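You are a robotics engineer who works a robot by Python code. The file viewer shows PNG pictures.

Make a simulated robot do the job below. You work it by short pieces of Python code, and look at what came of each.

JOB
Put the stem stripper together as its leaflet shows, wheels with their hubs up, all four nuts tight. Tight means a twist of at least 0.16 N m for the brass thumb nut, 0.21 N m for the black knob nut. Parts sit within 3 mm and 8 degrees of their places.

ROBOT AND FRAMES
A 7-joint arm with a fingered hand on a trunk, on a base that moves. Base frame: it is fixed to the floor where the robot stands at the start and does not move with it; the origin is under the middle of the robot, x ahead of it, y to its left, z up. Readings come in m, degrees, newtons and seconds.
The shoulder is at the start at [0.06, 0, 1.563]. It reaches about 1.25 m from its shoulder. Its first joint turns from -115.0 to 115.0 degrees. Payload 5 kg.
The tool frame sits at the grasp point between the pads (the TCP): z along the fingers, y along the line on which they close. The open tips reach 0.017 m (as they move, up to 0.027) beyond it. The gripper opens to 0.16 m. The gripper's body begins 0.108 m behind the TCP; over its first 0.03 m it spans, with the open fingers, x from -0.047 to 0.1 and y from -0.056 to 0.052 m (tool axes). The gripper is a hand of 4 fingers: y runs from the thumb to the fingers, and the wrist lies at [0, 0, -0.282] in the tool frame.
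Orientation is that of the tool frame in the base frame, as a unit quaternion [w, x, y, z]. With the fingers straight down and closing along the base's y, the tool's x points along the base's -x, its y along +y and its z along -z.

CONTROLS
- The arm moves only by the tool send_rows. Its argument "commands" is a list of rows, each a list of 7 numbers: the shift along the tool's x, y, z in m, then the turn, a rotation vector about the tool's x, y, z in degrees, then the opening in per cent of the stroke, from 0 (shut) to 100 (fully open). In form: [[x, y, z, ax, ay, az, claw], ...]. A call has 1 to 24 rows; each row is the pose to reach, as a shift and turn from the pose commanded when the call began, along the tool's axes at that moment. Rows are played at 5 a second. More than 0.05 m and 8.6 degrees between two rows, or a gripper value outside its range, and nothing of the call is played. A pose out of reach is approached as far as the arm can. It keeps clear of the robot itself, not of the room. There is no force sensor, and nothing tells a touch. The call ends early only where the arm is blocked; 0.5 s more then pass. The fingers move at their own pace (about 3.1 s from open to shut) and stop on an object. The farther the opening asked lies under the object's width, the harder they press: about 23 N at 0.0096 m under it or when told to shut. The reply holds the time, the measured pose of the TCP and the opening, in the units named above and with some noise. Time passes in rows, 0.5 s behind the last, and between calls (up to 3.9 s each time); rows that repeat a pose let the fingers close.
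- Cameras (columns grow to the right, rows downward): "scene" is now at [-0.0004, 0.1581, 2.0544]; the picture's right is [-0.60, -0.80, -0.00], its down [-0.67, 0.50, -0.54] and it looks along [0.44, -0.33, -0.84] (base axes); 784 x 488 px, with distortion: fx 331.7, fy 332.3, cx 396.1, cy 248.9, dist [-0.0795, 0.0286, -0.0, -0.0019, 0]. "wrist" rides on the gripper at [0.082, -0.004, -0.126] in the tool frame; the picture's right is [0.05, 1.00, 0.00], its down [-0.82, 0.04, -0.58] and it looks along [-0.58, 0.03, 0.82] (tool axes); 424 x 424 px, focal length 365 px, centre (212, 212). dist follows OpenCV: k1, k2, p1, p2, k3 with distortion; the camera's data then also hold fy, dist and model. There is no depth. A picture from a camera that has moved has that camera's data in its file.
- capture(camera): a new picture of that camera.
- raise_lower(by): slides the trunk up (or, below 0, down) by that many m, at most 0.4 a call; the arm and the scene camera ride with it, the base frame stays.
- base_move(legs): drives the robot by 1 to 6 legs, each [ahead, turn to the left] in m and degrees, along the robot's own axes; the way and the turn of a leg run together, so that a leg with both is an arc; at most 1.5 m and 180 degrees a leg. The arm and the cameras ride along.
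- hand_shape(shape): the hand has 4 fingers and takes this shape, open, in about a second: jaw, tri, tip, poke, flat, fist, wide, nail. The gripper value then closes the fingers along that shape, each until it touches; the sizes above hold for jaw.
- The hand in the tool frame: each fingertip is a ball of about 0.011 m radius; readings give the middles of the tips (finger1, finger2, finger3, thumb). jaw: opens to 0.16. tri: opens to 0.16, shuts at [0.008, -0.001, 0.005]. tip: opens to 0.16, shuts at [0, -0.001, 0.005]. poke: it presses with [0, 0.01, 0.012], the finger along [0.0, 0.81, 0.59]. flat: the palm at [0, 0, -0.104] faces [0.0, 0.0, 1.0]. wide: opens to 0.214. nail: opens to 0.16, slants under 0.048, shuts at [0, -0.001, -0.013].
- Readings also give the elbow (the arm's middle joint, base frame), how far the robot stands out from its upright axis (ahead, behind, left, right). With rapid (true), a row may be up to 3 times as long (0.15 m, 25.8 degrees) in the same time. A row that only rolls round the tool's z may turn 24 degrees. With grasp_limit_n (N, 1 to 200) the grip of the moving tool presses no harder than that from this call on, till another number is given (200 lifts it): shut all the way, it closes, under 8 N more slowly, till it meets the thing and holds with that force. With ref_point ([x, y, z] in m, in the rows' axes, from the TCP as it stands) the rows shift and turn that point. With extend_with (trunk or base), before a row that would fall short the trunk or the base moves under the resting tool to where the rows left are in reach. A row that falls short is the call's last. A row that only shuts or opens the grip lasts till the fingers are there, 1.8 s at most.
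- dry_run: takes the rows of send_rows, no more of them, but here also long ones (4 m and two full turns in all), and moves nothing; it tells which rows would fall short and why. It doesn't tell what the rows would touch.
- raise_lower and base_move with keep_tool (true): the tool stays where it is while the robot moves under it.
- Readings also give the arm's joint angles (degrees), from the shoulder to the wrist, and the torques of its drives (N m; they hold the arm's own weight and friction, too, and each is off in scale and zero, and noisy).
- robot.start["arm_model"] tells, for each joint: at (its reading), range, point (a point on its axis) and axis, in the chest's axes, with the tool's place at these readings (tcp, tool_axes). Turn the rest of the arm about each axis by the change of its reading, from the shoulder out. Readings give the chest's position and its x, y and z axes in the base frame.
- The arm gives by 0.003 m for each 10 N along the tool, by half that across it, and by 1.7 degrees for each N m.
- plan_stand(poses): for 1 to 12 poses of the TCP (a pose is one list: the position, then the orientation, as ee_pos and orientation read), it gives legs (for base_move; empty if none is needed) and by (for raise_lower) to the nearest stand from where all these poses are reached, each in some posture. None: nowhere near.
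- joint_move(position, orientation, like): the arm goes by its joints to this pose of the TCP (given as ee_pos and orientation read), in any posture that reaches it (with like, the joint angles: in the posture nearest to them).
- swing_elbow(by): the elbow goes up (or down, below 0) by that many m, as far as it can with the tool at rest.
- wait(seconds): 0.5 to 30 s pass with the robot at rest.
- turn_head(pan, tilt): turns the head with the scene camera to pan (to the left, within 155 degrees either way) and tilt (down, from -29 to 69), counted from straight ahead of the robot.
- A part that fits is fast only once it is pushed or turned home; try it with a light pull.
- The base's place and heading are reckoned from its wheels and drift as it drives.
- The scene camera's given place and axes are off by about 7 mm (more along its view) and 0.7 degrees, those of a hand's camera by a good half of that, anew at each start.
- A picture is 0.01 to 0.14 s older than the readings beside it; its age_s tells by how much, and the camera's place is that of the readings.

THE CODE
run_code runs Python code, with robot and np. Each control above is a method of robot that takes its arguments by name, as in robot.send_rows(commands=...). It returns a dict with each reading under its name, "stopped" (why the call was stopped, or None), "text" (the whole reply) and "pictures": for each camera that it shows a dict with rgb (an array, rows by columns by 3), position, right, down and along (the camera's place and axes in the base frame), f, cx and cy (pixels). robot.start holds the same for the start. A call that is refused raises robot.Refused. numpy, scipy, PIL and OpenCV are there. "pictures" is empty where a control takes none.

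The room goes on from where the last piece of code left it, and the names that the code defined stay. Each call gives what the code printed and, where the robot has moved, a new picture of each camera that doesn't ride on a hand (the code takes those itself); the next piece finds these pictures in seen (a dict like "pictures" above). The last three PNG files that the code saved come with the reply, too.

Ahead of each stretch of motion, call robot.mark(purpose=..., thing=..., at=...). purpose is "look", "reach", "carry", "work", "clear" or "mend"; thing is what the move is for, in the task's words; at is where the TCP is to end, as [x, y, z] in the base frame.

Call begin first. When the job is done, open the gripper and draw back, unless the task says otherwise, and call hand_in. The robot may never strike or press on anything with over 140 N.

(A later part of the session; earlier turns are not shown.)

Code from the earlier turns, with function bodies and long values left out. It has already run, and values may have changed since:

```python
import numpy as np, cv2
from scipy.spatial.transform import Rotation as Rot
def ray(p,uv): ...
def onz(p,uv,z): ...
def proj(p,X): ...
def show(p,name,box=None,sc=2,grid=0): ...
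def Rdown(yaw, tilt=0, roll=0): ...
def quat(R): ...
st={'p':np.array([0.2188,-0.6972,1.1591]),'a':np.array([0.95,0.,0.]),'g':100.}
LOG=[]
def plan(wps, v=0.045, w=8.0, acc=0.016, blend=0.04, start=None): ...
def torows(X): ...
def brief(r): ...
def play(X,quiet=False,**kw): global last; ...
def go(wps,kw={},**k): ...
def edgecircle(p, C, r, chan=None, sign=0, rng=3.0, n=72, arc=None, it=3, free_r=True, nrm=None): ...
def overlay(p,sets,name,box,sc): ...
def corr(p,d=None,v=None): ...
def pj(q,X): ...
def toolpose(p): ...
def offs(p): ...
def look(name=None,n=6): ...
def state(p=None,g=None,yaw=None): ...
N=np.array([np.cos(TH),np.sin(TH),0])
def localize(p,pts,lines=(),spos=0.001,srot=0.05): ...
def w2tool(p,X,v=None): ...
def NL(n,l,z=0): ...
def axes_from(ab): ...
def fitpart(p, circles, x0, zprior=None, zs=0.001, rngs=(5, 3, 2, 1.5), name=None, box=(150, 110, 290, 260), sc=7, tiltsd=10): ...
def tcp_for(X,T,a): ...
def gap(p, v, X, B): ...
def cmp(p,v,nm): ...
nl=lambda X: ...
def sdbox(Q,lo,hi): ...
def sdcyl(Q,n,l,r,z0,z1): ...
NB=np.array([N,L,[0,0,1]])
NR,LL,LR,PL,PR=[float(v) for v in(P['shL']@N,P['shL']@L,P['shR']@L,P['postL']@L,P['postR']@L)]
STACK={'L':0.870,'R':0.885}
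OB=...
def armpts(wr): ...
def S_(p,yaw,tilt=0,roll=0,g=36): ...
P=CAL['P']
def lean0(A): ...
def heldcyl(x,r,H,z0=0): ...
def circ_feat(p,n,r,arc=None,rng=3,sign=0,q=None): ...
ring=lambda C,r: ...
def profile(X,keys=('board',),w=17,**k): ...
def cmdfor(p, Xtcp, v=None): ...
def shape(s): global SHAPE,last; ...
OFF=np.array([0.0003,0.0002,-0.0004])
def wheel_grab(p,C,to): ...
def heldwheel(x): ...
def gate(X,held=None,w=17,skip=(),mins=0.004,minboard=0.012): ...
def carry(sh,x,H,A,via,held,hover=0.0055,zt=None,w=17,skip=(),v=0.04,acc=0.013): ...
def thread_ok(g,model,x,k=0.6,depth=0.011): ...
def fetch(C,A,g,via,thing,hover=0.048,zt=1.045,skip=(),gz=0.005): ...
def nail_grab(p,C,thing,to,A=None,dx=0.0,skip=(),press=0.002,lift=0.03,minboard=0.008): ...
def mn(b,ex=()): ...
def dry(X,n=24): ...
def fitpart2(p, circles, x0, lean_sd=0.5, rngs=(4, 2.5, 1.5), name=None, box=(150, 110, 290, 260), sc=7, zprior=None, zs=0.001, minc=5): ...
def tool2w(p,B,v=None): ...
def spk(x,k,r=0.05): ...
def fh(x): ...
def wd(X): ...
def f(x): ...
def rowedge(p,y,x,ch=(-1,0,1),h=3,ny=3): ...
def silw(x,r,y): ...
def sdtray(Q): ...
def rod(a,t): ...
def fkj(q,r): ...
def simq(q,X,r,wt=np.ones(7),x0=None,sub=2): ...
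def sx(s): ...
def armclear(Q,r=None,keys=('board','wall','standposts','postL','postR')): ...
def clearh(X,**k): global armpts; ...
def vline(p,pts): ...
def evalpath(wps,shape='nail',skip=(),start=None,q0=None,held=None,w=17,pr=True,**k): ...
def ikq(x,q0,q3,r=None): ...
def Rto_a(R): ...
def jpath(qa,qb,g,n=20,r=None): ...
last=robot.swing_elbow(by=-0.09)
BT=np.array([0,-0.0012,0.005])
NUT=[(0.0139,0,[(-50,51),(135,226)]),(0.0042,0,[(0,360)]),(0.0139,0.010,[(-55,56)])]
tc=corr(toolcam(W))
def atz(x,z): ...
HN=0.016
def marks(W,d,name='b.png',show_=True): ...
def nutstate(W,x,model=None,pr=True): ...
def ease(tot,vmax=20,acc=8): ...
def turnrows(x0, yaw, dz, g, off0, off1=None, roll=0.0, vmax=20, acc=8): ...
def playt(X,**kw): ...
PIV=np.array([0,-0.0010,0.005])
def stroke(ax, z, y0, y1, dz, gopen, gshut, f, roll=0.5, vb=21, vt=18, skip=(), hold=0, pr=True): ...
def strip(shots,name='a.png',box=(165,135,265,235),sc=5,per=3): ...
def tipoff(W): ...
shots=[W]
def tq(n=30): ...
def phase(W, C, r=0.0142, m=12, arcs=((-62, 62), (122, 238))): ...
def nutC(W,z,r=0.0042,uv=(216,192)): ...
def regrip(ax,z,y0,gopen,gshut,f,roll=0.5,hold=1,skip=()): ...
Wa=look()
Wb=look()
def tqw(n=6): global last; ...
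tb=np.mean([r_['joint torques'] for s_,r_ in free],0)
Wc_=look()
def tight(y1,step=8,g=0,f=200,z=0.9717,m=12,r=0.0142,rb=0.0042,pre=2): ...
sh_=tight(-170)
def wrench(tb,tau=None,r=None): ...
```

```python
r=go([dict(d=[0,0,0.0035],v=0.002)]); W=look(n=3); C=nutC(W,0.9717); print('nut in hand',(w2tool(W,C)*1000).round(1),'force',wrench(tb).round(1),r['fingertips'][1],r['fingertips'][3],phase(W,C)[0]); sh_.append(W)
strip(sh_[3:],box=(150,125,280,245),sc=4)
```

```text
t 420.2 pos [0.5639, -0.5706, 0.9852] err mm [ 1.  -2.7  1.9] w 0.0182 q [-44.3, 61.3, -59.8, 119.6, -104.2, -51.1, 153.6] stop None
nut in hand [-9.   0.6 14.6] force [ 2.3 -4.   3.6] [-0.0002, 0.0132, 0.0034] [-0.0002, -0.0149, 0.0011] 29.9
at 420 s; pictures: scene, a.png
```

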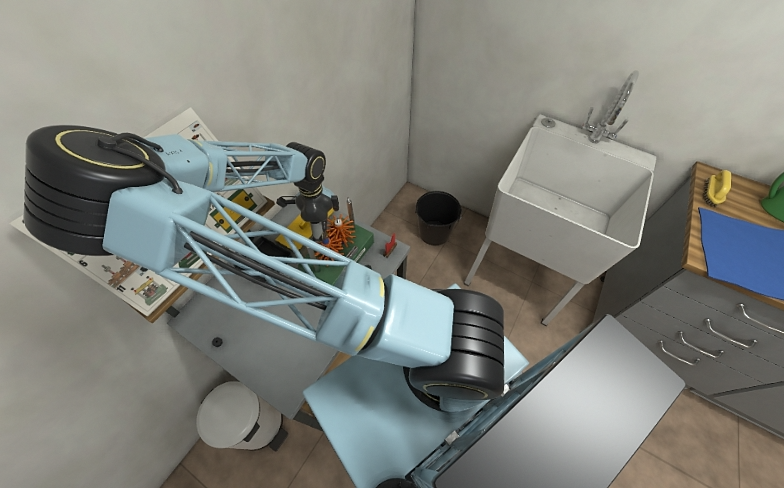

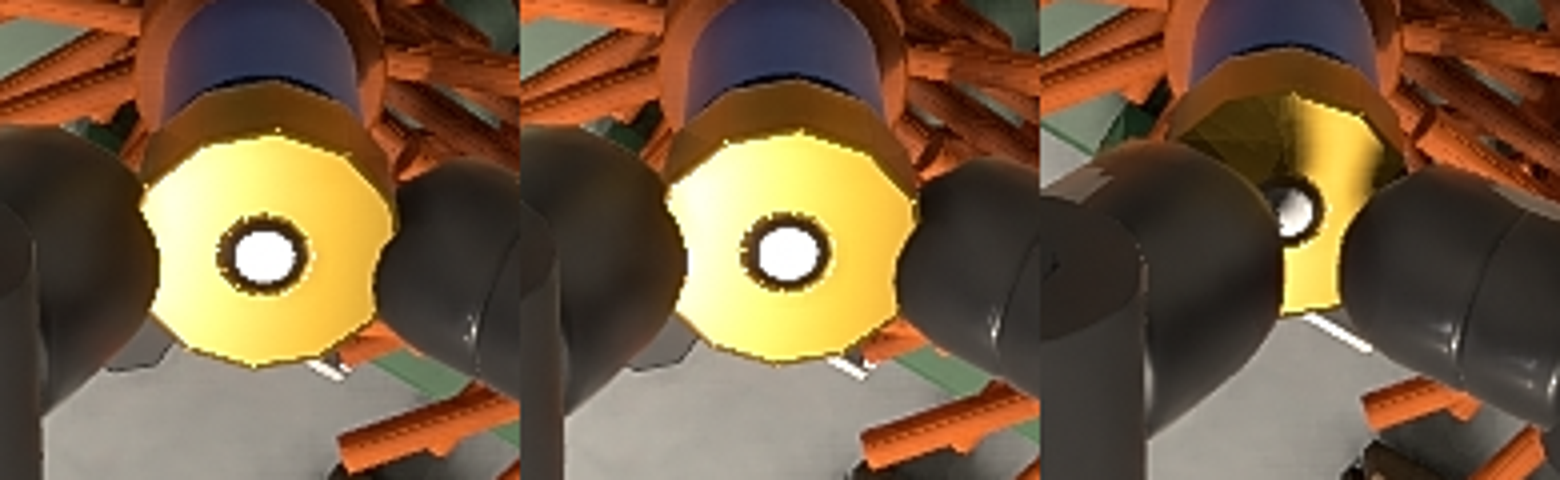

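```python
STACK['L']=0.955; OB['nutL']=lambda Q:sdcyl(Q,NR,LL,0.0145,0.95,0.972)
OB['cover']=lambda Q:np.minimum(np.minimum(sdbox(Q,[0.870,-0.529,0.78],[0.975,-0.286,0.799]),sdbox(Q,[0.914,-0.437,0.79],[0.931,-0.375,0.82])),np.minimum(sdbox(Q,[0.861,-0.482,0.78],[0.9,-0.462,0.795]),sdbox(Q,[0.861,-0.35,0.78],[0.9,-0.33,0.795])))
CN=NL(0.839,-0.4715,0.797)
for yaw in(-180,-186,-192,-201.5,-210):
  for tilt in(0,):
    AN=[yaw,tilt,1.5]; TN=np.r_[CN[:2]-(Rdown(*AN)@BT)[:2],0.7996]
    b=clearh(np.array([S_(TN+[0,0,dz],*AN,w_) for dz in(0,0.02,0.04,0.07,0.1,0.13) for w_ in(37,23)]),skip=('brass2','table')); print(yaw,{k:(round(v[0]*1000),str(v[1]),v[2]) for k,v in b.items() if v[0]<0.02})
for yaw in(-190,-200):
    AN=[yaw,0,1.5]; TN=np.r_[CN[:2]-(Rdown(*AN)@BT)[:2],0.7996]
    wN=[dict(p=np.r_[st['p'][:2],1.035],g=37,b=0.02),dict(p=NL(0.80,-0.42,1.045),yaw=-180,b=0.04),dict(p=TN+[0,0,0.16]+0.012*N,yaw=yaw,roll=1.5,b=0.04),dict(p=TN+[0,0,0.045],v=0.025)]
    X,Q,b,ac=evalpath(wN,skip=('stackL','shL','nutL')); dry(np.vstack([X,[S_(TN,*AN)]]))
```

```text
-180 {'base': (-6, 'th', 0), 'stackR': (11, 'palm', 0), 'cover': (6, 'f2', 0)}
-186 {'base': (0, 'th', 0), 'stackR': (10, 'palm', 0), 'cover': (9, 'f2', 1)}
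-192 {'base': (6, 'th', 0), 'stackR': (11, 'palm', 0), 'cover': (11, 'f2', 1)}
-201.5 {'base': (16, 'th', 0), 'stackR': (14, 'palm', 0), 'cover': (13, 'th', 1)}
-210 {'stackR': (20, 'palm', 0), 'cover': (10, 'th', 1)}
13 q [ -26.   81.  -55.   89. -101.  -54.  179.] q4max 120.0 {'base': (19, 'th', 12), 'postL': (24, 'th', 0), 'postR': (25, 'f3', 0), 'shR': (28, 'f3', 0), 'stackR': (16, 'palm', 12)} arm {}
would fall short: row 7, 8, 9, 10, 11, 12, 13, 14 (row 7: joint 7 at its end (1 is at the shoulder); short by 0.02 m and 2.0 degrees; another posture of the arm reaches the last pose; with extend_with the robot looks for a place from which the rows are in reach)
fingertips at the last pose, as now bent (base frame): [[0.621, -0.848, 0.797], [0.606, -0.76, 0.796], [0.562, -0.836, 0.796], [0.611, -0.733, 0.797]]
13 q [ -27.   82.  -57.   89. -101.  -55.  189.] q4max 120.0 {'base': (23, 'th', 12), 'postL': (24, 'th', 0), 'postR': (25, 'f3', 0), 'shR': (28, 'f3', 0), 'stackR': (18, 'palm', 12)} arm {}
would fall short: row 6, 7, 8, 9, 10, 11, 12, 13, 14 (row 6: joint 7 at its end (1 is at the shoulder); short by 0.011 m and 3.0 degrees; another posture of the arm reaches the last pose; with extend_with the robot looks for a place from which the rows are in reach)
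fingertips at the last pose, as now bent (base frame): [[0.603, -0.849, 0.797], [0.604, -0.76, 0.796], [0.548, -0.827, 0.796], [0.613, -0.733, 0.797]]
at 420 s; pictures: scene
```

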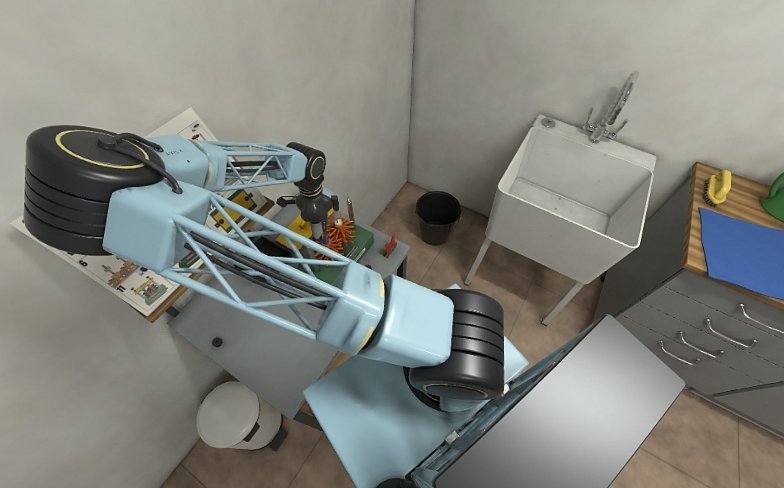

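```python
AN=[159,0,1.5]; TN=np.r_[CN[:2]-(Rdown(*AN)@BT)[:2],0.7996]
wN=[dict(p=np.r_[st['p'][:2],1.03],g=37,b=0.015),dict(p=NL(0.745,-0.42,1.04),yaw=-95,b=0.04),dict(p=NL(0.82,-0.47,1.04),yaw=95,roll=1.5,b=0.05),dict(p=TN+[0,0,0.15]+0.008*N,yaw=AN[0],b=0.04),dict(p=TN+[0,0,0.045],v=0.025)]
X,Q,b,ac=evalpath(wN,skip=('stackL','shL','nutL'),w=17,v=0.045); 
X=plan(wN,w=21); X[:,6]=37/1.6; Q=simq(last['joint angles'],X,last); Xi=np.vstack([X,(X+np.vstack([state(),X[:-1]]))/2]); b=clearh(Xi,skip=('stackL','shL','nutL')); print(len(X),Q[-1].round(),Q[:,4].min().round(),{k:(round(v[0]*1000),str(v[1]),v[2]%len(X)) for k,v in b.items() if v[0]<0.04}); print(np.diff(X[:,3]).round())
r_=robot.dry_run(commands=torows(np.vstack([X,[S_(TN,*AN)]])[-24:])); print(r_['text'])
```

```text
48 q [   9.   63.    0.   89. -184.  -27. -119.] q4max 120.0 {'base': (24, 'th', 47), 'postL': (24, 'th', 0), 'postR': (25, 'f3', 0), 'shR': (28, 'f3', 0), 'stackR': (19, 'palm', 47)} arm {}
23 [   9.   63.    0.   89. -183.  -27. -119.] -183.0 {'board': (39, 'f1', 6), 'base': (19, 'th', 22), 'postL': (23, 'th', 0), 'postR': (15, 'th', 7), 'shR': (28, 'f3', 0), 'stackR': (19, 'palm', 22), 'cover': (38, 'th', 22), 'brass2': (34, 'th', 22)}
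[ 2. 20. 20. 20. 20. 20. 20. 20. 20. 20. 20. 20. 20. 20. 20. 19. 15.  9.  2.  0.  0.  0.]
would fall short: row 11, 12, 13, 14, 15, 16, 17, 18, 19, 20, 21, 22, 23, 24 (row 11: joint 7 at its end (1 is at the shoulder); short by 0.005 m and 156.0 degrees; another posture of the arm reaches the last pose; with extend_with the robot looks for a place from which the rows are in reach)
fingertips at the last pose, as now bent (base frame): [[0.602, -0.849, 0.797], [0.604, -0.76, 0.796], [0.546, -0.825, 0.796], [0.614, -0.733, 0.797]]
at 420 s; pictures: scene
```

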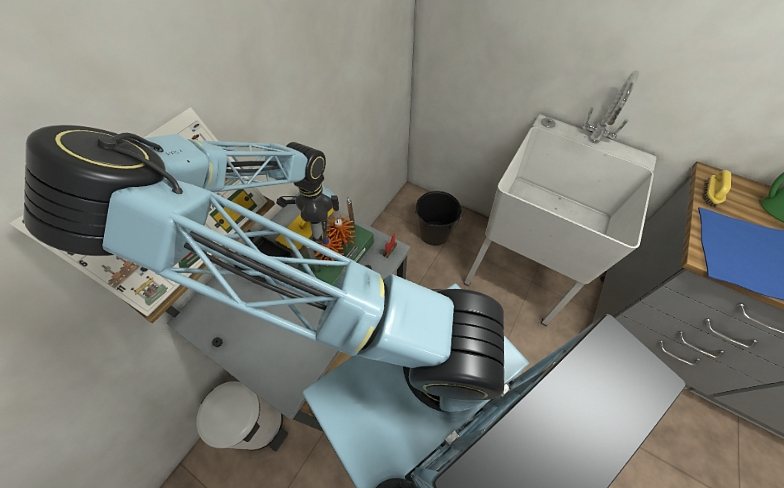

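```python
AN=[-201,0,1.5]; TN=np.r_[CN[:2]-(Rdown(*AN)@BT)[:2],0.7996]
for zs_,ze in((1.05,1.05),(1.08,1.05),(1.10,1.08)):
  X1=plan([dict(p=np.r_[st['p'][:2],1.02],g=37,b=0.015),dict(p=NL(0.735,-0.36,zs_),yaw=-171)]); Q1=simq(last['joint angles'],X1,last)
  for q3 in(-25,-10,5):
    qE,e_=ikq(S_(np.r_[TN[:2],ze],*AN),[9,50,0,95,-3,33,61],q3); Xj,Qj=jpath(Q1[-1],qE,37); b=clearh(Xj); print(zs_,q3,Q1[-1].round(),qE.round(),{k:(round(v[0]*1000),str(v[1]),v[2]) for k,v in b.items() if v[0]<0.06},{k:round(v[0]*1000) for k,v in armclear(Qj).items() if v[0]<0.1})
    print('   ',(Xj[::4,:3]@NB.T).round(3).tolist(), Xj[::4,3:6].round().tolist())
```

```text
1.05 -25 [ -43.   58.  -66.  117. -112.  -56.  157.] [ -8.  47. -25.  94.  25.  43.  40.] {} {}
    [[0.737, -0.362, 1.052], [0.865, -0.46, 1.063], [0.896, -0.562, 1.096], [0.852, -0.61, 1.092], [0.816, -0.561, 1.055]] [[-171.0, -0.0, 1.0], [-170.0, -11.0, 26.0], [180.0, -11.0, 42.0], [168.0, -4.0, 42.0], [160.0, 2.0, 24.0]]
1.05 -10 [ -43.   58.  -66.  117. -112.  -56.  157.] [  2.  45. -10.  94.   9.  41.  52.] {'nutL': (57, 'th', 1)} {}
    [[0.737, -0.362, 1.052], [0.855, -0.447, 1.041], [0.894, -0.538, 1.057], [0.865, -0.587, 1.055], [0.83, -0.55, 1.038]] [[-171.0, -0.0, 1.0], [-170.0, -11.0, 22.0], [180.0, -12.0, 36.0], [168.0, -7.0, 37.0], [160.0, -0.0, 21.0]]
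1.05 5 [ -43.   58.  -66.  117. -112.  -56.  157.] [13. 45.  5. 94. -7. 41. 64.] {'shL': (56, 'th', 1), 'shR': (53, 'th', 2), 'stackR': (60, 'th', 3), 'nutL': (51, 'th', 1)} {}
    [[0.737, -0.362, 1.052], [0.841, -0.437, 1.017], [0.885, -0.515, 1.015], [0.869, -0.56, 1.016], [0.84, -0.536, 1.02]] [[-171.0, -0.0, 1.0], [-171.0, -10.0, 18.0], [180.0, -13.0, 30.0], [168.0, -9.0, 31.0], [161.0, -2.0, 19.0]]
1.08 -25 [ -45.   56.  -68.  117. -115.  -58.  158.] [ -8.  47. -25.  94.  25.  43.  40.] {} {}
    [[0.737, -0.362, 1.082], [0.87, -0.459, 1.089], [0.904, -0.563, 1.118], [0.858, -0.614, 1.107], [0.818, -0.565, 1.061]] [[-171.0, -0.0, 1.0], [-170.0, -11.0, 26.0], [180.0, -12.0, 43.0], [168.0, -5.0, 43.0], [160.0, 2.0, 24.0]]
1.08 -10 [ -45.   56.  -68.  117. -115.  -58.  158.] [  2.  45. -10.  94.   9.  41.  52.] {} {}
    [[0.737, -0.362, 1.082], [0.86, -0.447, 1.066], [0.901, -0.541, 1.078], [0.87, -0.591, 1.07], [0.832, -0.554, 1.044]] [[-171.0, -0.0, 1.0], [-170.0, -12.0, 22.0], [180.0, -14.0, 37.0], [168.0, -8.0, 38.0], [160.0, -1.0, 22.0]]
1.08 5 [ -45.   56.  -68.  117. -115.  -58.  158.] [13. 45.  5. 94. -7. 41. 64.] {} {}
    [[0.737, -0.362, 1.082], [0.846, -0.438, 1.043], [0.892, -0.519, 1.036], [0.875, -0.566, 1.03], [0.842, -0.54, 1.025]] [[-171.0, -0.0, 1.0], [-170.0, -11.0, 18.0], [-180.0, -14.0, 31.0], [168.0, -10.0, 32.0], [161.0, -3.0, 19.0]]
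1.1 -25 [ -45.   55.  -70.  117. -117.  -59.  160.] [ -8.  45. -25.  94.  23.  45.  41.] {} {}
    [[0.737, -0.362, 1.102], [0.875, -0.46, 1.111], [0.91, -0.566, 1.144], [0.862, -0.619, 1.136], [0.82, -0.569, 1.09]] [[-171.0, -0.0, 1.0], [-169.0, -12.0, 27.0], [179.0, -13.0, 44.0], [167.0, -6.0, 44.0], [159.0, 1.0, 25.0]]
1.1 -10 [ -45.   55.  -70.  117. -117.  -59.  160.] [  2.  43. -10.  94.   8.  43.  52.] {} {}
    [[0.737, -0.362, 1.102], [0.865, -0.449, 1.089], [0.907, -0.545, 1.104], [0.874, -0.598, 1.098], [0.834, -0.558, 1.073]] [[-171.0, -0.0, 1.0], [-170.0, -12.0, 23.0], [179.0, -14.0, 39.0], [167.0, -9.0, 39.0], [160.0, -1.0, 23.0]]
1.1 5 [ -45.   55.  -70.  117. -117.  -59.  160.] [13. 42.  5. 94. -7. 43. 63.] {} {}
    [[0.737, -0.362, 1.102], [0.852, -0.441, 1.065], [0.9, -0.525, 1.063], [0.88, -0.574, 1.058], [0.843, -0.545, 1.054]] [[-171.0, -0.0, 1.0], [-170.0, -11.0, 19.0], [180.0, -15.0, 33.0], [167.0, -11.0, 34.0], [160.0, -3.0, 20.0]]
at 420 s; pictures: none, as the robot has not moved
```

```python
X1=plan([dict(p=np.r_[st['p'][:2],1.02],b=0.015),dict(p=NL(0.735,-0.36,1.06),yaw=-171)]); X1[:,6]=37/1.6
robot.mark(purpose='clear',thing='brass thumb nut',at=[float(u) for u in X1[-1,:3]])
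play(X1,grasp_limit_n=8); W=look('N1done'); show(W,'a.png',None,2,20); print(phase(W,P['shL']-[0,0,0.0004]))
E=S_(np.r_[(TN+0.005*N)[:2],1.04],*AN); qE,e_=ikq(E,[9,50,0,95,-3,33,61],-8); Xj,Qj=jpath(np.array(last['joint angles']),qE,37); b=clearh(Xj); print(qE.round(),mn(b),Xj[:,2].min())
```

```text
t 421.6 pos [0.5538, -0.607, 1.059] err mm [ 2.2 -2.4 -1. ] w 0.0367 q [-43.5, 57.3, -66.5, 117.0, -112.5, -56.8, 157.3] stop None
(np.float64(3.6), np.float64(15.04), np.float64(-9.15))
[ 3. 46. -8. 93.  7. 40. 53.] nutL-th 63 1.0286007403513548
at 422 s; pictures: scene, a.png
```

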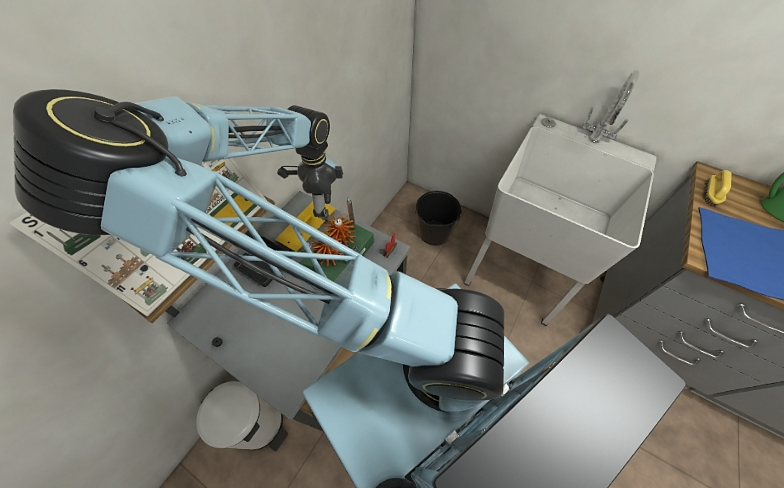

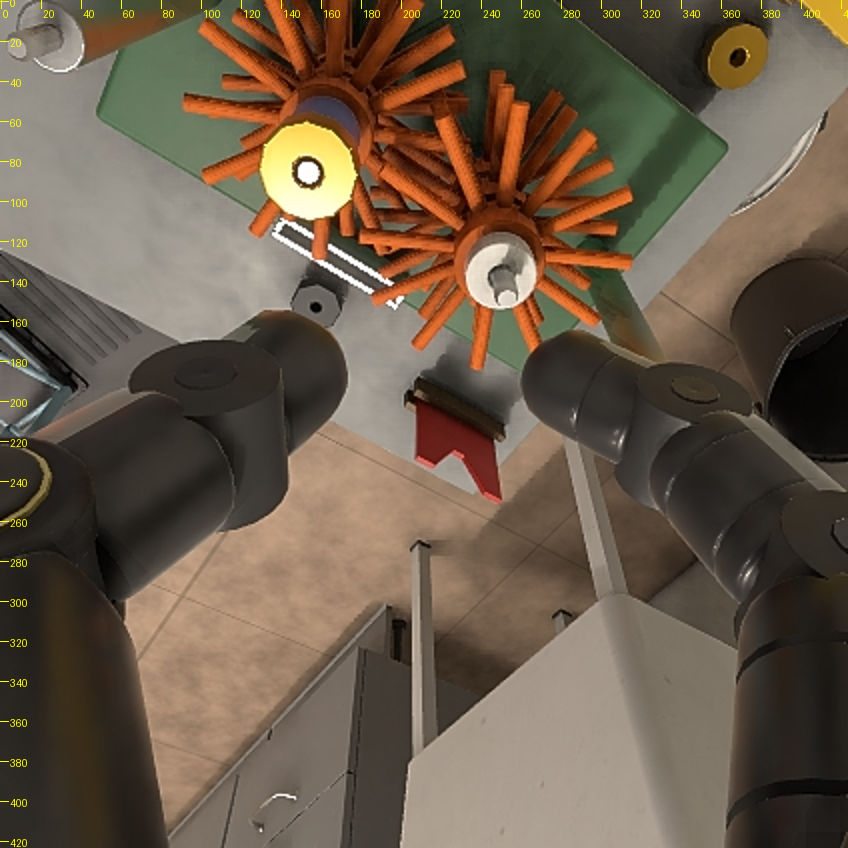

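```python
Cn_=nutC(W,0.9717,uv=(154,86)); print(phase(W,Cn_,r=0.014,arcs=((0,360),)),phase(W,Cn_,r=0.0143,arcs=((0,360),)))
robot.mark(purpose='reach',thing='brass thumb nut',at=[float(u) for u in TN])
last=robot.joint_move(position=[float(u) for u in E[:3]],orientation=quat(Rdown(*AN)),like=[float(u) for u in qE])
st.update(p=E[:3].copy(),a=np.array(AN,float),R=Rdown(*AN)); brief(last); print(last['orientation'],quat(st['R']))
assert not last['stopped'] and np.linalg.norm(np.array(last['ee_pos'])-st['p'])<0.005
X,Q,b,ac=evalpath([dict(p=TN+[0,0,0.045],v=0.04)]); assert min(v[0] for v in b.values())>0.01
play(X); W=look('N2'); q=corr(W); C=nutC(W,0.7970,uv=proj(q,[CN])[0]); print(nl(C),phase(W,C,arcs=((0,360),))); overlay(W,[(proj(q,[C]),(255,0,0))],'w.png',(0,0,424,424),2)
```

```text
(np.float64(8.1), np.float64(13.92), np.float64(-13.74)) (np.float64(8.1), np.float64(13.92), np.float64(-13.74))
t 426.6 pos [0.6119, -0.7499, 1.0392] err mm [ 0.2 -0.6 -0.8] w 0.037 q [3.4, 46.0, -7.6, 93.2, 6.4, 40.3, 53.8] stop None
[0.014, 0.983, -0.184, -0.003] [0.012870409083551828, 0.9831706697306541, -0.18221991293257653, -0.002385389327423641]
7 q [ 5. 63. -6. 89.  8. 27. 53.] q4max 93.0 {'base': (24, 'th', 6), 'stackR': (19, 'palm', 6)} arm {}
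t 428.4 pos [0.6049, -0.7476, 0.8436] err mm [-2.1 -0.1 -1. ] w 0.037 q [4.8, 63.1, -5.9, 89.2, 8.6, 27.3, 52.2] stop None
n 0.8391 l -0.4711 z 0.7970 (np.float64(12.7), np.float64(13.68), np.float64(-13.58))
at 428 s; pictures: scene, w.png
```

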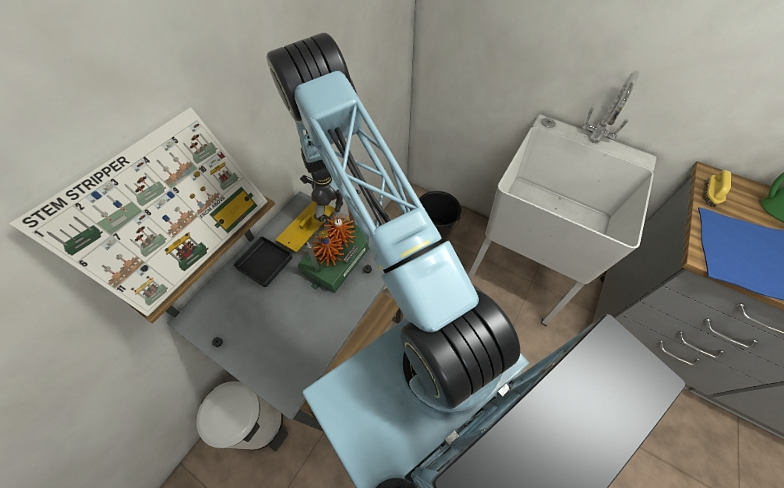

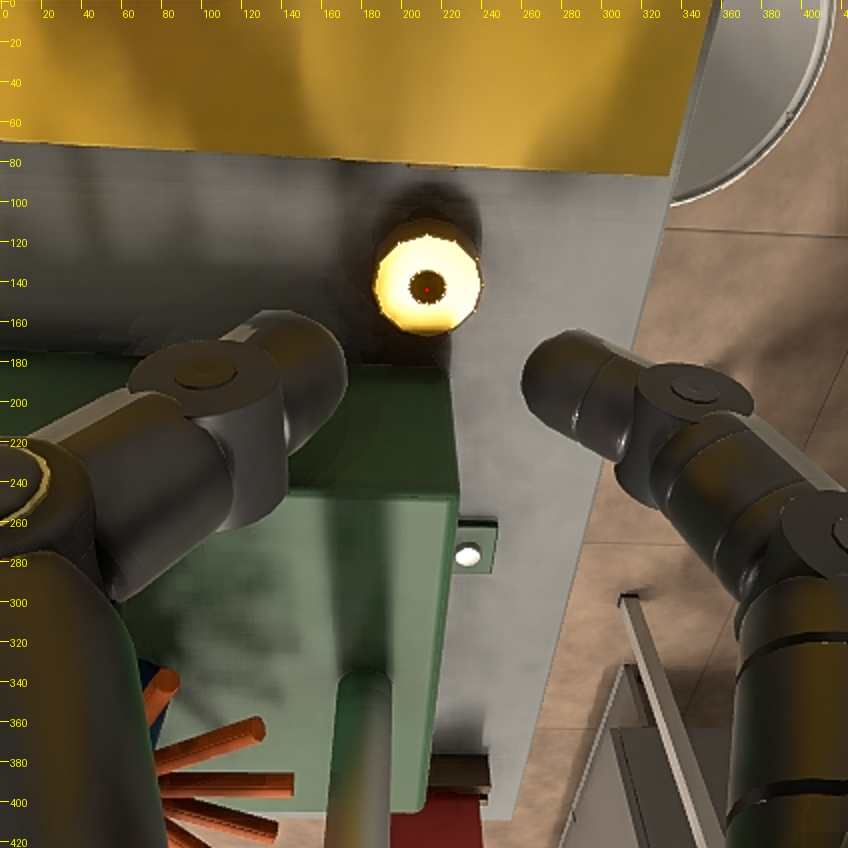

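```python
e1_=edgecircle(q,onz(q,(213.5,143),0.797),0.0042,sign=1,rng=3); CN=e1_['C']; print(nl(CN),e1_['r'],e1_['uv'])
AN=[-210,0,1.2]; RN=Rdown(*AN); T=np.r_[CN[:2]-(RN@BT)[:2],0.7996]; tg=cmdfor(W,T); tg[2]=0.3*tg[2]+0.7*(0.7996-OFF[2]); print(nl(T),nl(tg))
X=plan([dict(p=tg+[0,0,0.018],yaw=AN[0],roll=AN[2],b=0.008),dict(p=tg,v=0.008)],v=0.02,acc=0.01,w=8); b=clearh(X,skip=('brass2','table')); print(mn(b)); assert min(v[0] for v in b.values())>0.003
r=play(np.vstack([X,[S_(tg,*AN,16)]*6]),grasp_limit_n=8); print(r['fingertips']); W0=look()
x0,_=fitpart(W0,NUT,[0.0005,-0.001,0.0025]+lean0(st['a']),zprior=0.0025,name='b.png',box=(150,120,280,250),sc=5)
assert 0.018<r['grip_width']<0.028
robot.mark(purpose='carry',thing='brass thumb nut',at=[float(P['shR'][0]),float(P['shR'][1]),0.979])
r=go([dict(d=[0,0,0.02],v=0.007)]); print(r['fingertips']); W=look()
xn,a=fitpart(W,NUT,x0,zprior=x0[2]+0.0003,name='a.png',box=(150,120,280,250),sc=5); print(pj(tc,x0[:3]),pj(tc,xn[:3]),toolpose(W0)[0][2])
```

```text
n 0.8396 l -0.4713 z 0.7970 0.0047132263224094985 [213.3199 143.3262]
n 0.8395 l -0.4724 z 0.7996 n 0.8393 l -0.4733 z 0.8000
cover-th 13
t 431.8 pos [0.6069, -0.7492, 0.8] err mm [-0.2 -0.9  0. ] w 0.0244 q [4.0, 67.7, -7.2, 86.3, 12.5, 26.2, 58.3] stop None
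[[0.0304, 0.0995, 0.0034], [-0.0005, 0.0211, 0.0055], [-0.0299, 0.0957, 0.0043], [-0.0002, -0.0237, 0.0039]]
top [ 2.83 -0.87 -2.95] lean [ 5.1 -3.1] bottom [ 3.73 -1.42  6.99] med 0.4 105 / 135
t 432.9 pos [0.6083, -0.7486, 0.8191] err mm [ 1.2 -0.3 -0.9] w 0.0244 q [3.8, 65.7, -7.5, 87.5, 12.4, 27.0, 58.3] stop None
[[0.0295, 0.0953, 0.0056], [-0.0005, 0.0211, 0.0055], [-0.0302, 0.0949, 0.0039], [-0.0002, -0.0237, 0.0039]]
top [ 2.18 -0.57 -1.28] lean [ 5.8 -2.8] bottom [ 3.19 -1.06  8.65] med 0.38 103 / 135
[215.7038 192.8928] [216.3538 192.0842] 0.8011821505592414
at 433 s; pictures: scene, b.png, a.png
```

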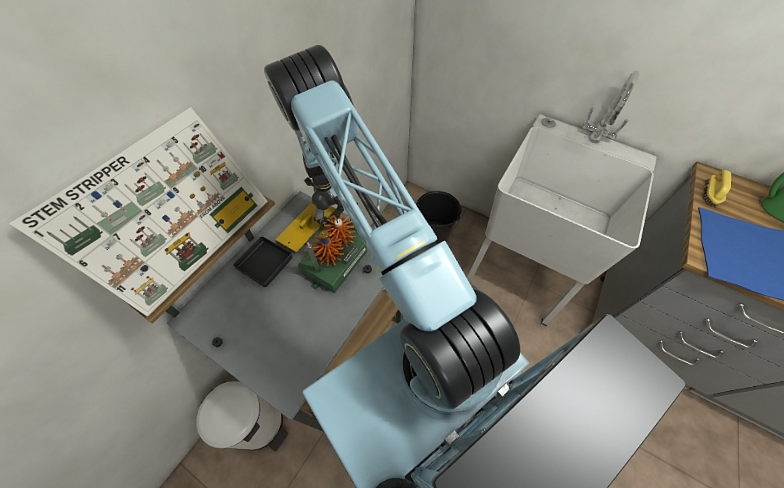

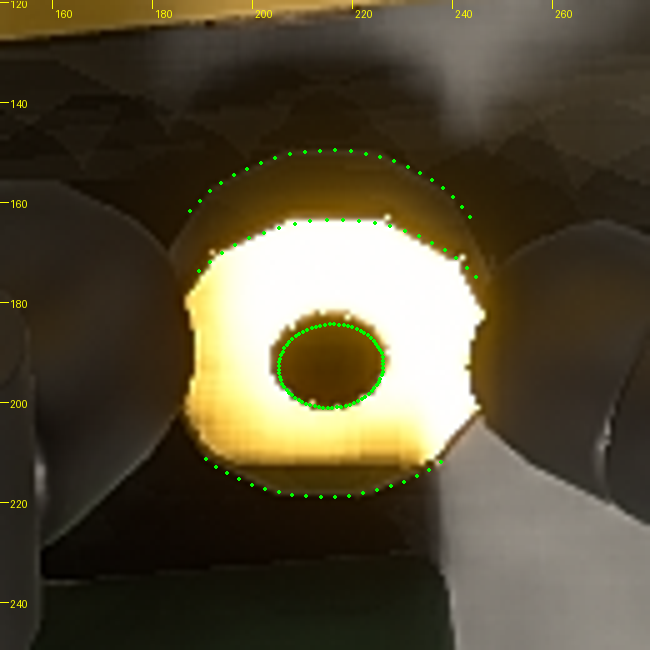

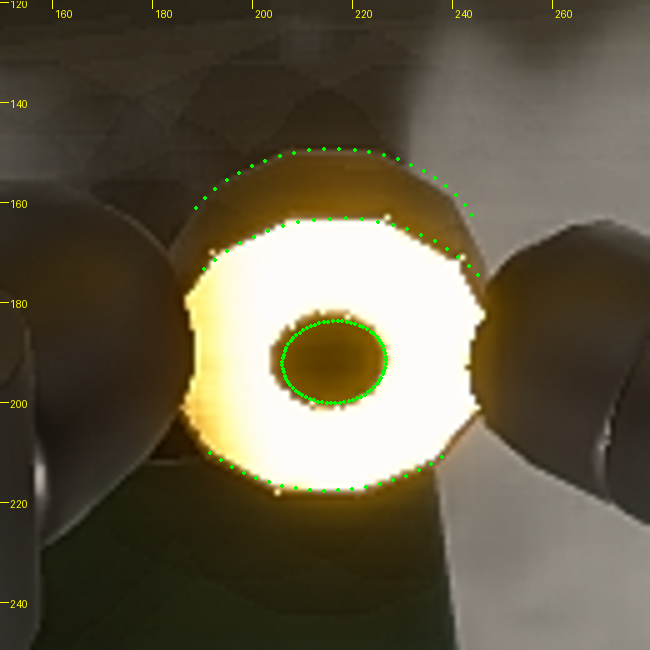

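```python
OB.pop('brass2',None)
o_,v_=ray(tc,(215.3,191.8)); xn=np.r_[o_+v_*(0.0029-o_[2])/v_[2],0,-0.021]; print(xn); held=heldcyl(xn,0.0143,HN)
A=[-54,0,1.2]; a,_,_=axes_from(xn[3:]); t=tcp_for(P['shR']+[0,0,0.005],xn[:3]+a*HN,A)-OFF
wps=[dict(p=NL(0.848,-0.472,0.93),yaw=-205,b=0.04),dict(p=NL(0.835,-0.465,1.035),yaw=-165,b=0.04),dict(p=np.r_[t[:2],1.035],yaw=A[0]-12,tilt=A[1],roll=A[2],b=0.016),dict(p=t+[0,0,0.012],yaw=A[0],v=0.02,b=0.005),dict(p=t,v=0.008)]
X=plan(wps,v=0.04,acc=0.013,w=16); Xi=np.vstack([X,(X+np.vstack([state(),X[:-1]]))/2]); Xi[:,6]=24/1.6; b=clearh(Xi,held=held); print(len(X),{k:(round(v[0]*1000),str(v[1]),v[2]%len(X)) for k,v in b.items() if v[0]<0.04},np.diff(X[:,3]).round())
assert min(v[0] for k,v in b.items())>0.004 and len(X)<=24
try: play(X)
except robot.Refused as ex: print('refused',ex); raise
W=look('N2p'); q=corr(W)
x,_=fitpart(W,NUT,xn,zprior=xn[2],zs=0.001,name='a.png',box=(150,120,280,250),sc=5)
overlay(W,[(proj(q,[P[k] for k in('shL','shR','postL','shoL','postR','shoR','covR','knob1')]),(255,0,0))],'w.png',(0,0,424,424),2.4)
```

```text
[-0.0003 -0.0008  0.0029  0.     -0.021 ]
17 {'table': (26, 'held', 0), 'board': (28, 'f1', 11), 'base': (19, 'held', 0), 'postL': (28, 'f1', 16), 'postR': (25, 'th', 16), 'shL': (32, 'f1', 16), 'shR': (9, 'held', 16), 'stackL': (36, 'f1', 16), 'stackR': (21, 'palm', 0), 'cover': (15, 'held', 0), 'nutL': (24, 'f1', 16)} [ 1.  2.  6. 12. 15. 16. 16. 16. 16. 16. 15. 10.  8.  7.  2.  0.]
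refused row 5 steps farther than a row can; nothing moved
Traceback (most recent call last):
  File "code193", line 7, in <module>
    try: play(X)
         ~~~~^^^
  File "code11", line 57, in play
    r=robot.send_rows(commands=torows(C),**kw); last=r
Refused: row 5 steps farther than a row can; nothing moved
at 433 s; pictures: scene
```

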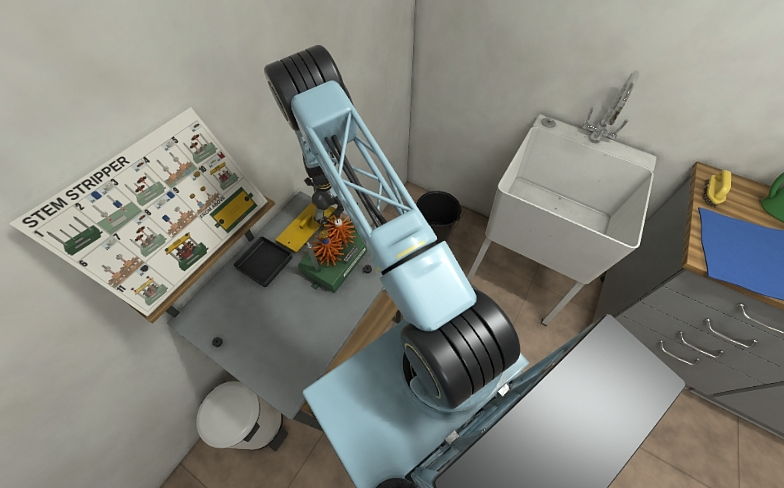

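```python
wps=[dict(p=NL(0.848,-0.472,0.88),yaw=-204,b=0.03),dict(p=NL(0.838,-0.468,1.035),yaw=-150,b=0.04),dict(p=np.r_[t[:2],1.032],yaw=A[0]-14,tilt=A[1],roll=A[2],b=0.016),dict(p=t+[0,0,0.010],yaw=A[0]-1,v=0.03,b=0.005),dict(p=t,yaw=A[0],v=0.008)]
X=plan(wps,v=0.03,acc=0.013,w=8.5); Xi=np.vstack([X,(X+np.vstack([state(),X[:-1]]))/2]); Xi[:,6]=24/1.6; b=clearh(Xi,held=held); print(len(X),{k:(round(v[0]*1000),str(v[1]),v[2]%len(X)) for k,v in b.items() if v[0]<0.04},np.diff(X[:,3]).round())
assert min(v[0] for k,v in b.items())>0.004 and len(X)<=24
play(X); W=look('N2p'); q=corr(W)
x,_=fitpart(W,NUT,xn,zprior=xn[2],zs=0.001,name='a.png',box=(150,120,280,250),sc=5)
overlay(W,[(proj(q,[P[k] for k in('shL','shR','postL','shoL','postR','shoR','covR','knob1')]),(255,0,0))],'w.png',(0,0,424,424),2.4)
```

```text
22 {'table': (26, 'held', 0), 'board': (28, 'f1', 16), 'base': (19, 'held', 0), 'postL': (28, 'f1', 21), 'postR': (25, 'th', 21), 'shL': (32, 'f1', 21), 'shR': (9, 'held', 21), 'stackL': (36, 'f1', 21), 'stackR': (21, 'palm', 0), 'cover': (15, 'held', 0), 'nutL': (24, 'f1', 21)} [3. 6. 8. 8. 8. 8. 8. 8. 8. 8. 8. 8. 8. 8. 8. 8. 8. 8. 7. 3. 1.]
t 437.8 pos [0.5374, -0.6324, 0.9974] err mm [-0.1  0.8  1. ] w 0.0244 q [30.3, 43.6, 26.9, 114.9, -35.9, 29.8, -57.9] stop None
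top [ 1.34 -0.9   0.49] lean [ 2.2 -1.6] bottom [ 1.71 -1.18 10.48] med 0.22 132 / 135
at 438 s; pictures: scene, a.png, w.png
```

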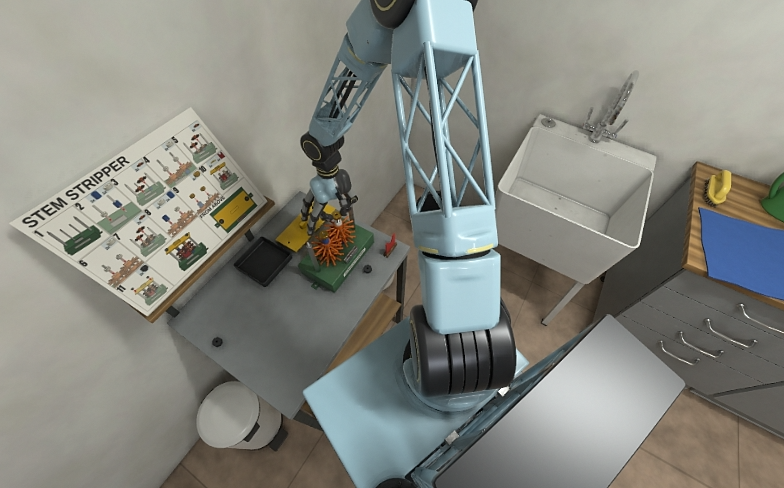

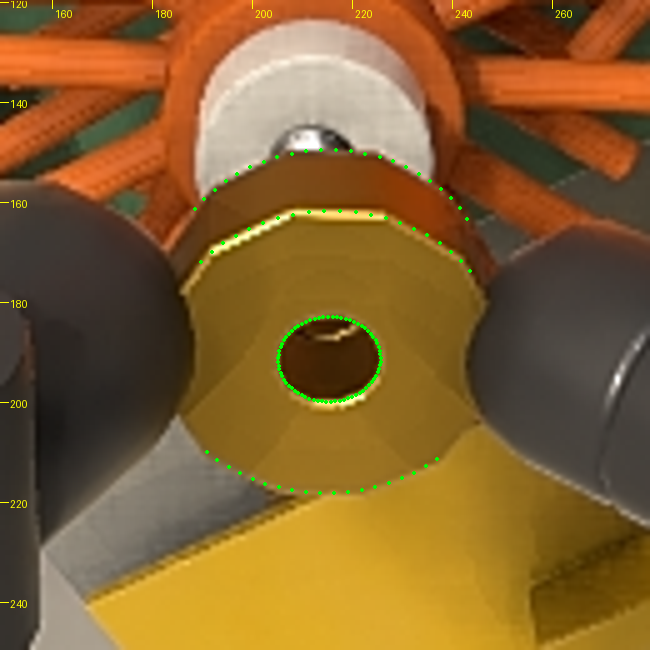

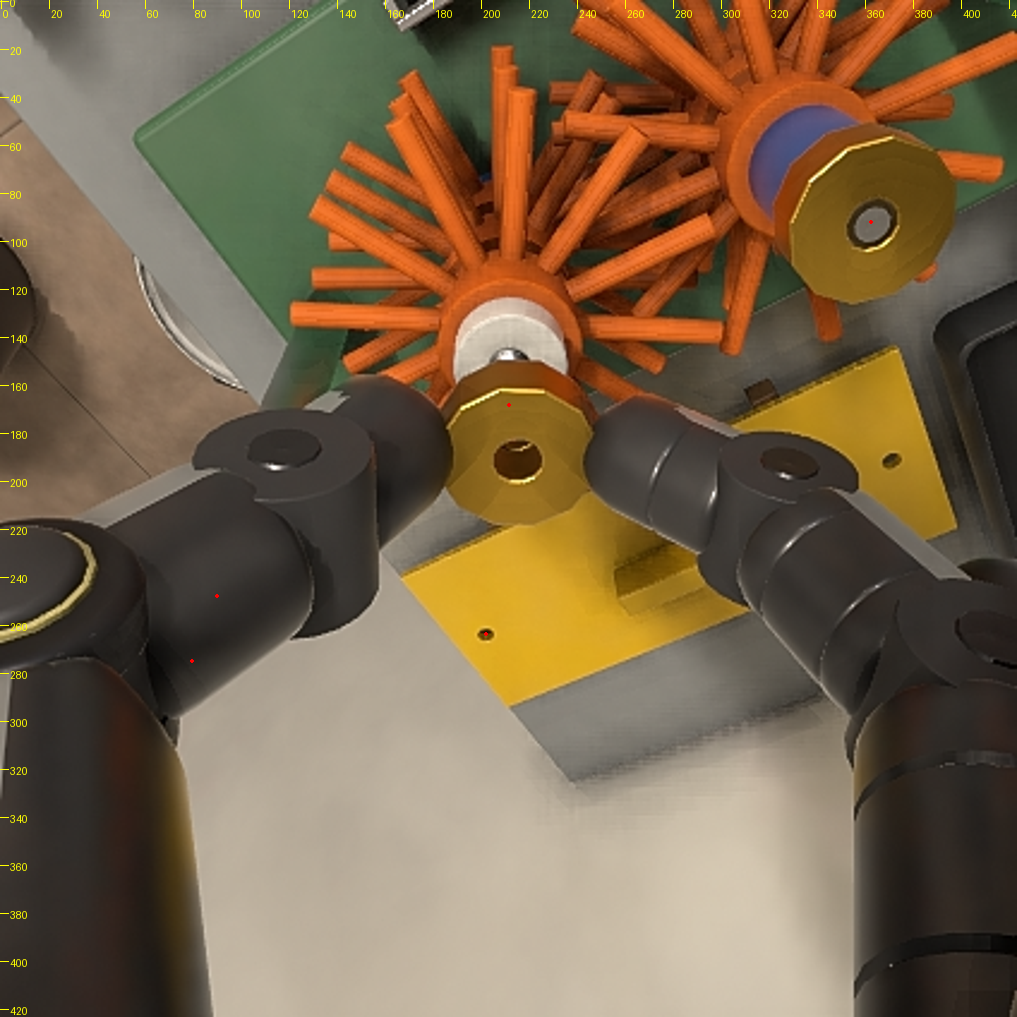

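```python
pts=marks(W,{'shL':(363,92.5)}); e4_=edgecircle(q,onz(q,(201.8,263.5),P['covR'][2]),0.0039,sign=1,rng=2); pts.append((P['covR'],e4_['uv'],0.5))
v,res=localize(W,pts,[],spos=0.001); print((v[:3]*1000).round(1),res.round(1)); cmp(W,v,'N2')
x=atz(x,0.0028); x[3:]=[0,-0.021]; a,_,_=axes_from(x[3:]); g=gap(W,v,P['shR'],x[:3]+a*HN); print(x, proj(corr(W,v=v),[np.r_[P['shR'][:2],0.955]]))
```

```text
shL [363.3  93.3] 71 0.04; 
[-0.4  0.1 -0.5] [-0.   0.  -0.  -0.4]
N2 true-cmd [-0.3  1.6  0.1] cam-true [0.4 0.  0.5] ee-true [-0.1 -0.9  0.8] rot cam-cmd [ 0.11 -0.06  0.18]
gap mm [ 0.09 -1.61 -5.6 ]
[-0.0001 -0.0008  0.0028  0.     -0.021 ] [[211.6048 153.0333]]
at 438 s; pictures: b.png
```

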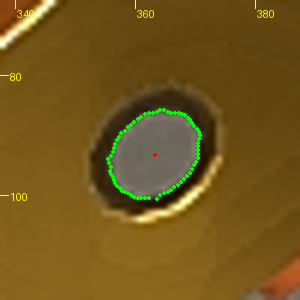

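```python
go([dict(d=[g[0]*0.8,g[1]*0.8,g[2]+0.0025],v=0.003,b=0.001),dict(d=[0,0,-0.0065],v=0.0025)]); W2=look(); x2=nutstate(W2,x)
assert np.linalg.norm(pj(tc,x2[:3])-pj(tc,x[:3]))<1.2 and last['ee_pos'][2]-st['p'][2]<0.002
tb2=np.array(last['joint torques'])
go([dict(d=[0,0,-0.0092],v=0.003)]); W3=look(); x3=nutstate(W3,x2); print(wrench(tb2).round(1))
strip([W,W2,W3],box=(150,120,280,250),sc=4)
```

```text
t 438.9 pos [0.5382, -0.634, 0.9857] err mm [ 0.7  0.5 -1.1] w 0.0244 q [29.9, 44.6, 26.2, 114.4, -36.3, 29.2, -57.6] stop None
top [ 1.18 -0.9   0.74] lean [ 3.  -1.8] bottom [ 1.71 -1.21 10.72] med 0.22 131 / 135
px [215.39 191.49] ee z 0.9857 cam z 0.9873 cmd 0.9868 [-0.0005, 0.0211, 0.0055] [-0.0002, -0.0237, 0.0039] [-0.22, -35.98, 4.96, -7.34, -0.25, -0.29, -0.07]
t 440.0 pos [0.5385, -0.6343, 0.9791] err mm [1.  0.2 1.5] w 0.0247 q [29.4, 45.2, 25.5, 114.4, -36.8, 28.3, -57.2] stop None
top [ 1.16 -0.89  0.2 ] lean [ 1.  -1.3] bottom [ 1.34 -1.12 10.19] med 0.19 134 / 135
px [215.4  192.24] ee z 0.9791 cam z 0.9806 cmd 0.9776 [-0.0005, 0.0211, 0.0055] [-0.0002, -0.0237, 0.0039] [-1.95, -34.45, 4.2, -9.99, -0.31, -0.68, -0.07]
[-2.7  0.7  2.9]
at 440 s; pictures: scene, a.png
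```

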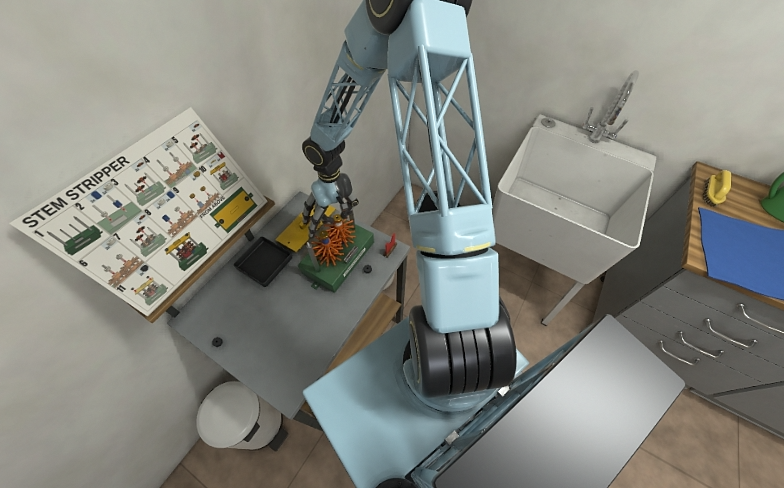

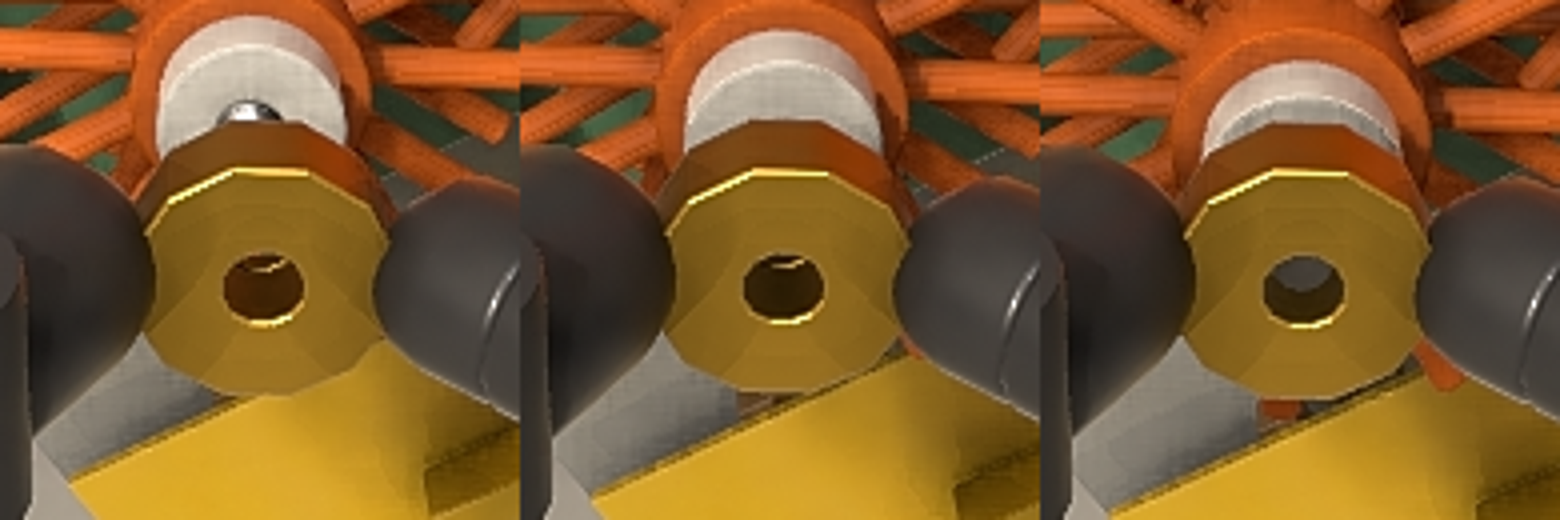

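```python
robot.mark(purpose='work',thing='brass thumb nut',at=[float(P['shR'][0]),float(P['shR'][1]),0.974])
AXR=P['shR'][:2]-np.array([0.0006,0.0001]); SK=('shR','stackR')
X=turnrows(state(),-186,-0.0005,16,[0.0,-0.0009,0.005],roll=0.5,vmax=18,acc=7); Xc=X.copy(); Xc[:,6]=24/1.6; b=clearh(Xc,skip=SK); print(mn(b)); assert min(v[0] for v in b.values())>0.003
playt(X); W=look(); shots=[W]; z=0.9788
def tipo(W):
    try: return tipoff(W)
    except Exception: return None
print(tipo(W))
for i in range(5):
    r=stroke(AXR,z,-51,-186,-0.00047,34,16,8,skip=SK); z-=0.00047
    W=look(); shots.append(W); print(tipo(W),phase(W,onz(corr(W),(215.5,191),z-0.002))[0],r['joint torques'][6])
strip(shots)
```

```text
postR-f2 7
t 442.1 pos [0.5363, -0.6354, 0.9774] err mm [-0.5  0.4  0.3] w 0.0247 q [3.2, 42.1, -6.2, 114.6, 10.3, 23.3, 35.1] stop None
-3.57
t 448.0 pos [0.5374, -0.6345, 0.9778] err mm [ 0.8  0.3 -0.5] w 0.0224 q [3.6, 42.2, -5.7, 114.6, 9.6, 23.3, 36.1] stop None
-2.83 0.5 -0.36
t 454.1 pos [0.5374, -0.6344, 0.9773] err mm [ 0.8  0.4 -0.6] w 0.0234 q [3.0, 42.1, -6.3, 114.6, 9.7, 23.5, 36.0] stop None
-2.5 17.2 0.07
t 460.4 pos [0.5371, -0.6345, 0.977] err mm [ 0.5  0.3 -0.4] w 0.0232 q [3.3, 42.2, -6.0, 114.6, 9.8, 23.4, 35.5] stop None
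-2.15 3.2 -0.25
t 466.5 pos [0.538, -0.6352, 0.9761] err mm [ 1.4 -0.4 -0.8] w 0.024 q [4.2, 42.1, -5.0, 114.7, 8.4, 23.0, 37.1] stop None
-2.5 19.4 0.08
t 472.7 pos [0.5381, -0.6353, 0.9758] err mm [ 1.5 -0.5 -0.7] w 0.0243 q [3.7, 42.3, -5.5, 114.5, 8.6, 23.3, 37.1] stop None
-1.24 4.6 0.06
at 473 s; pictures: scene, a.png
```

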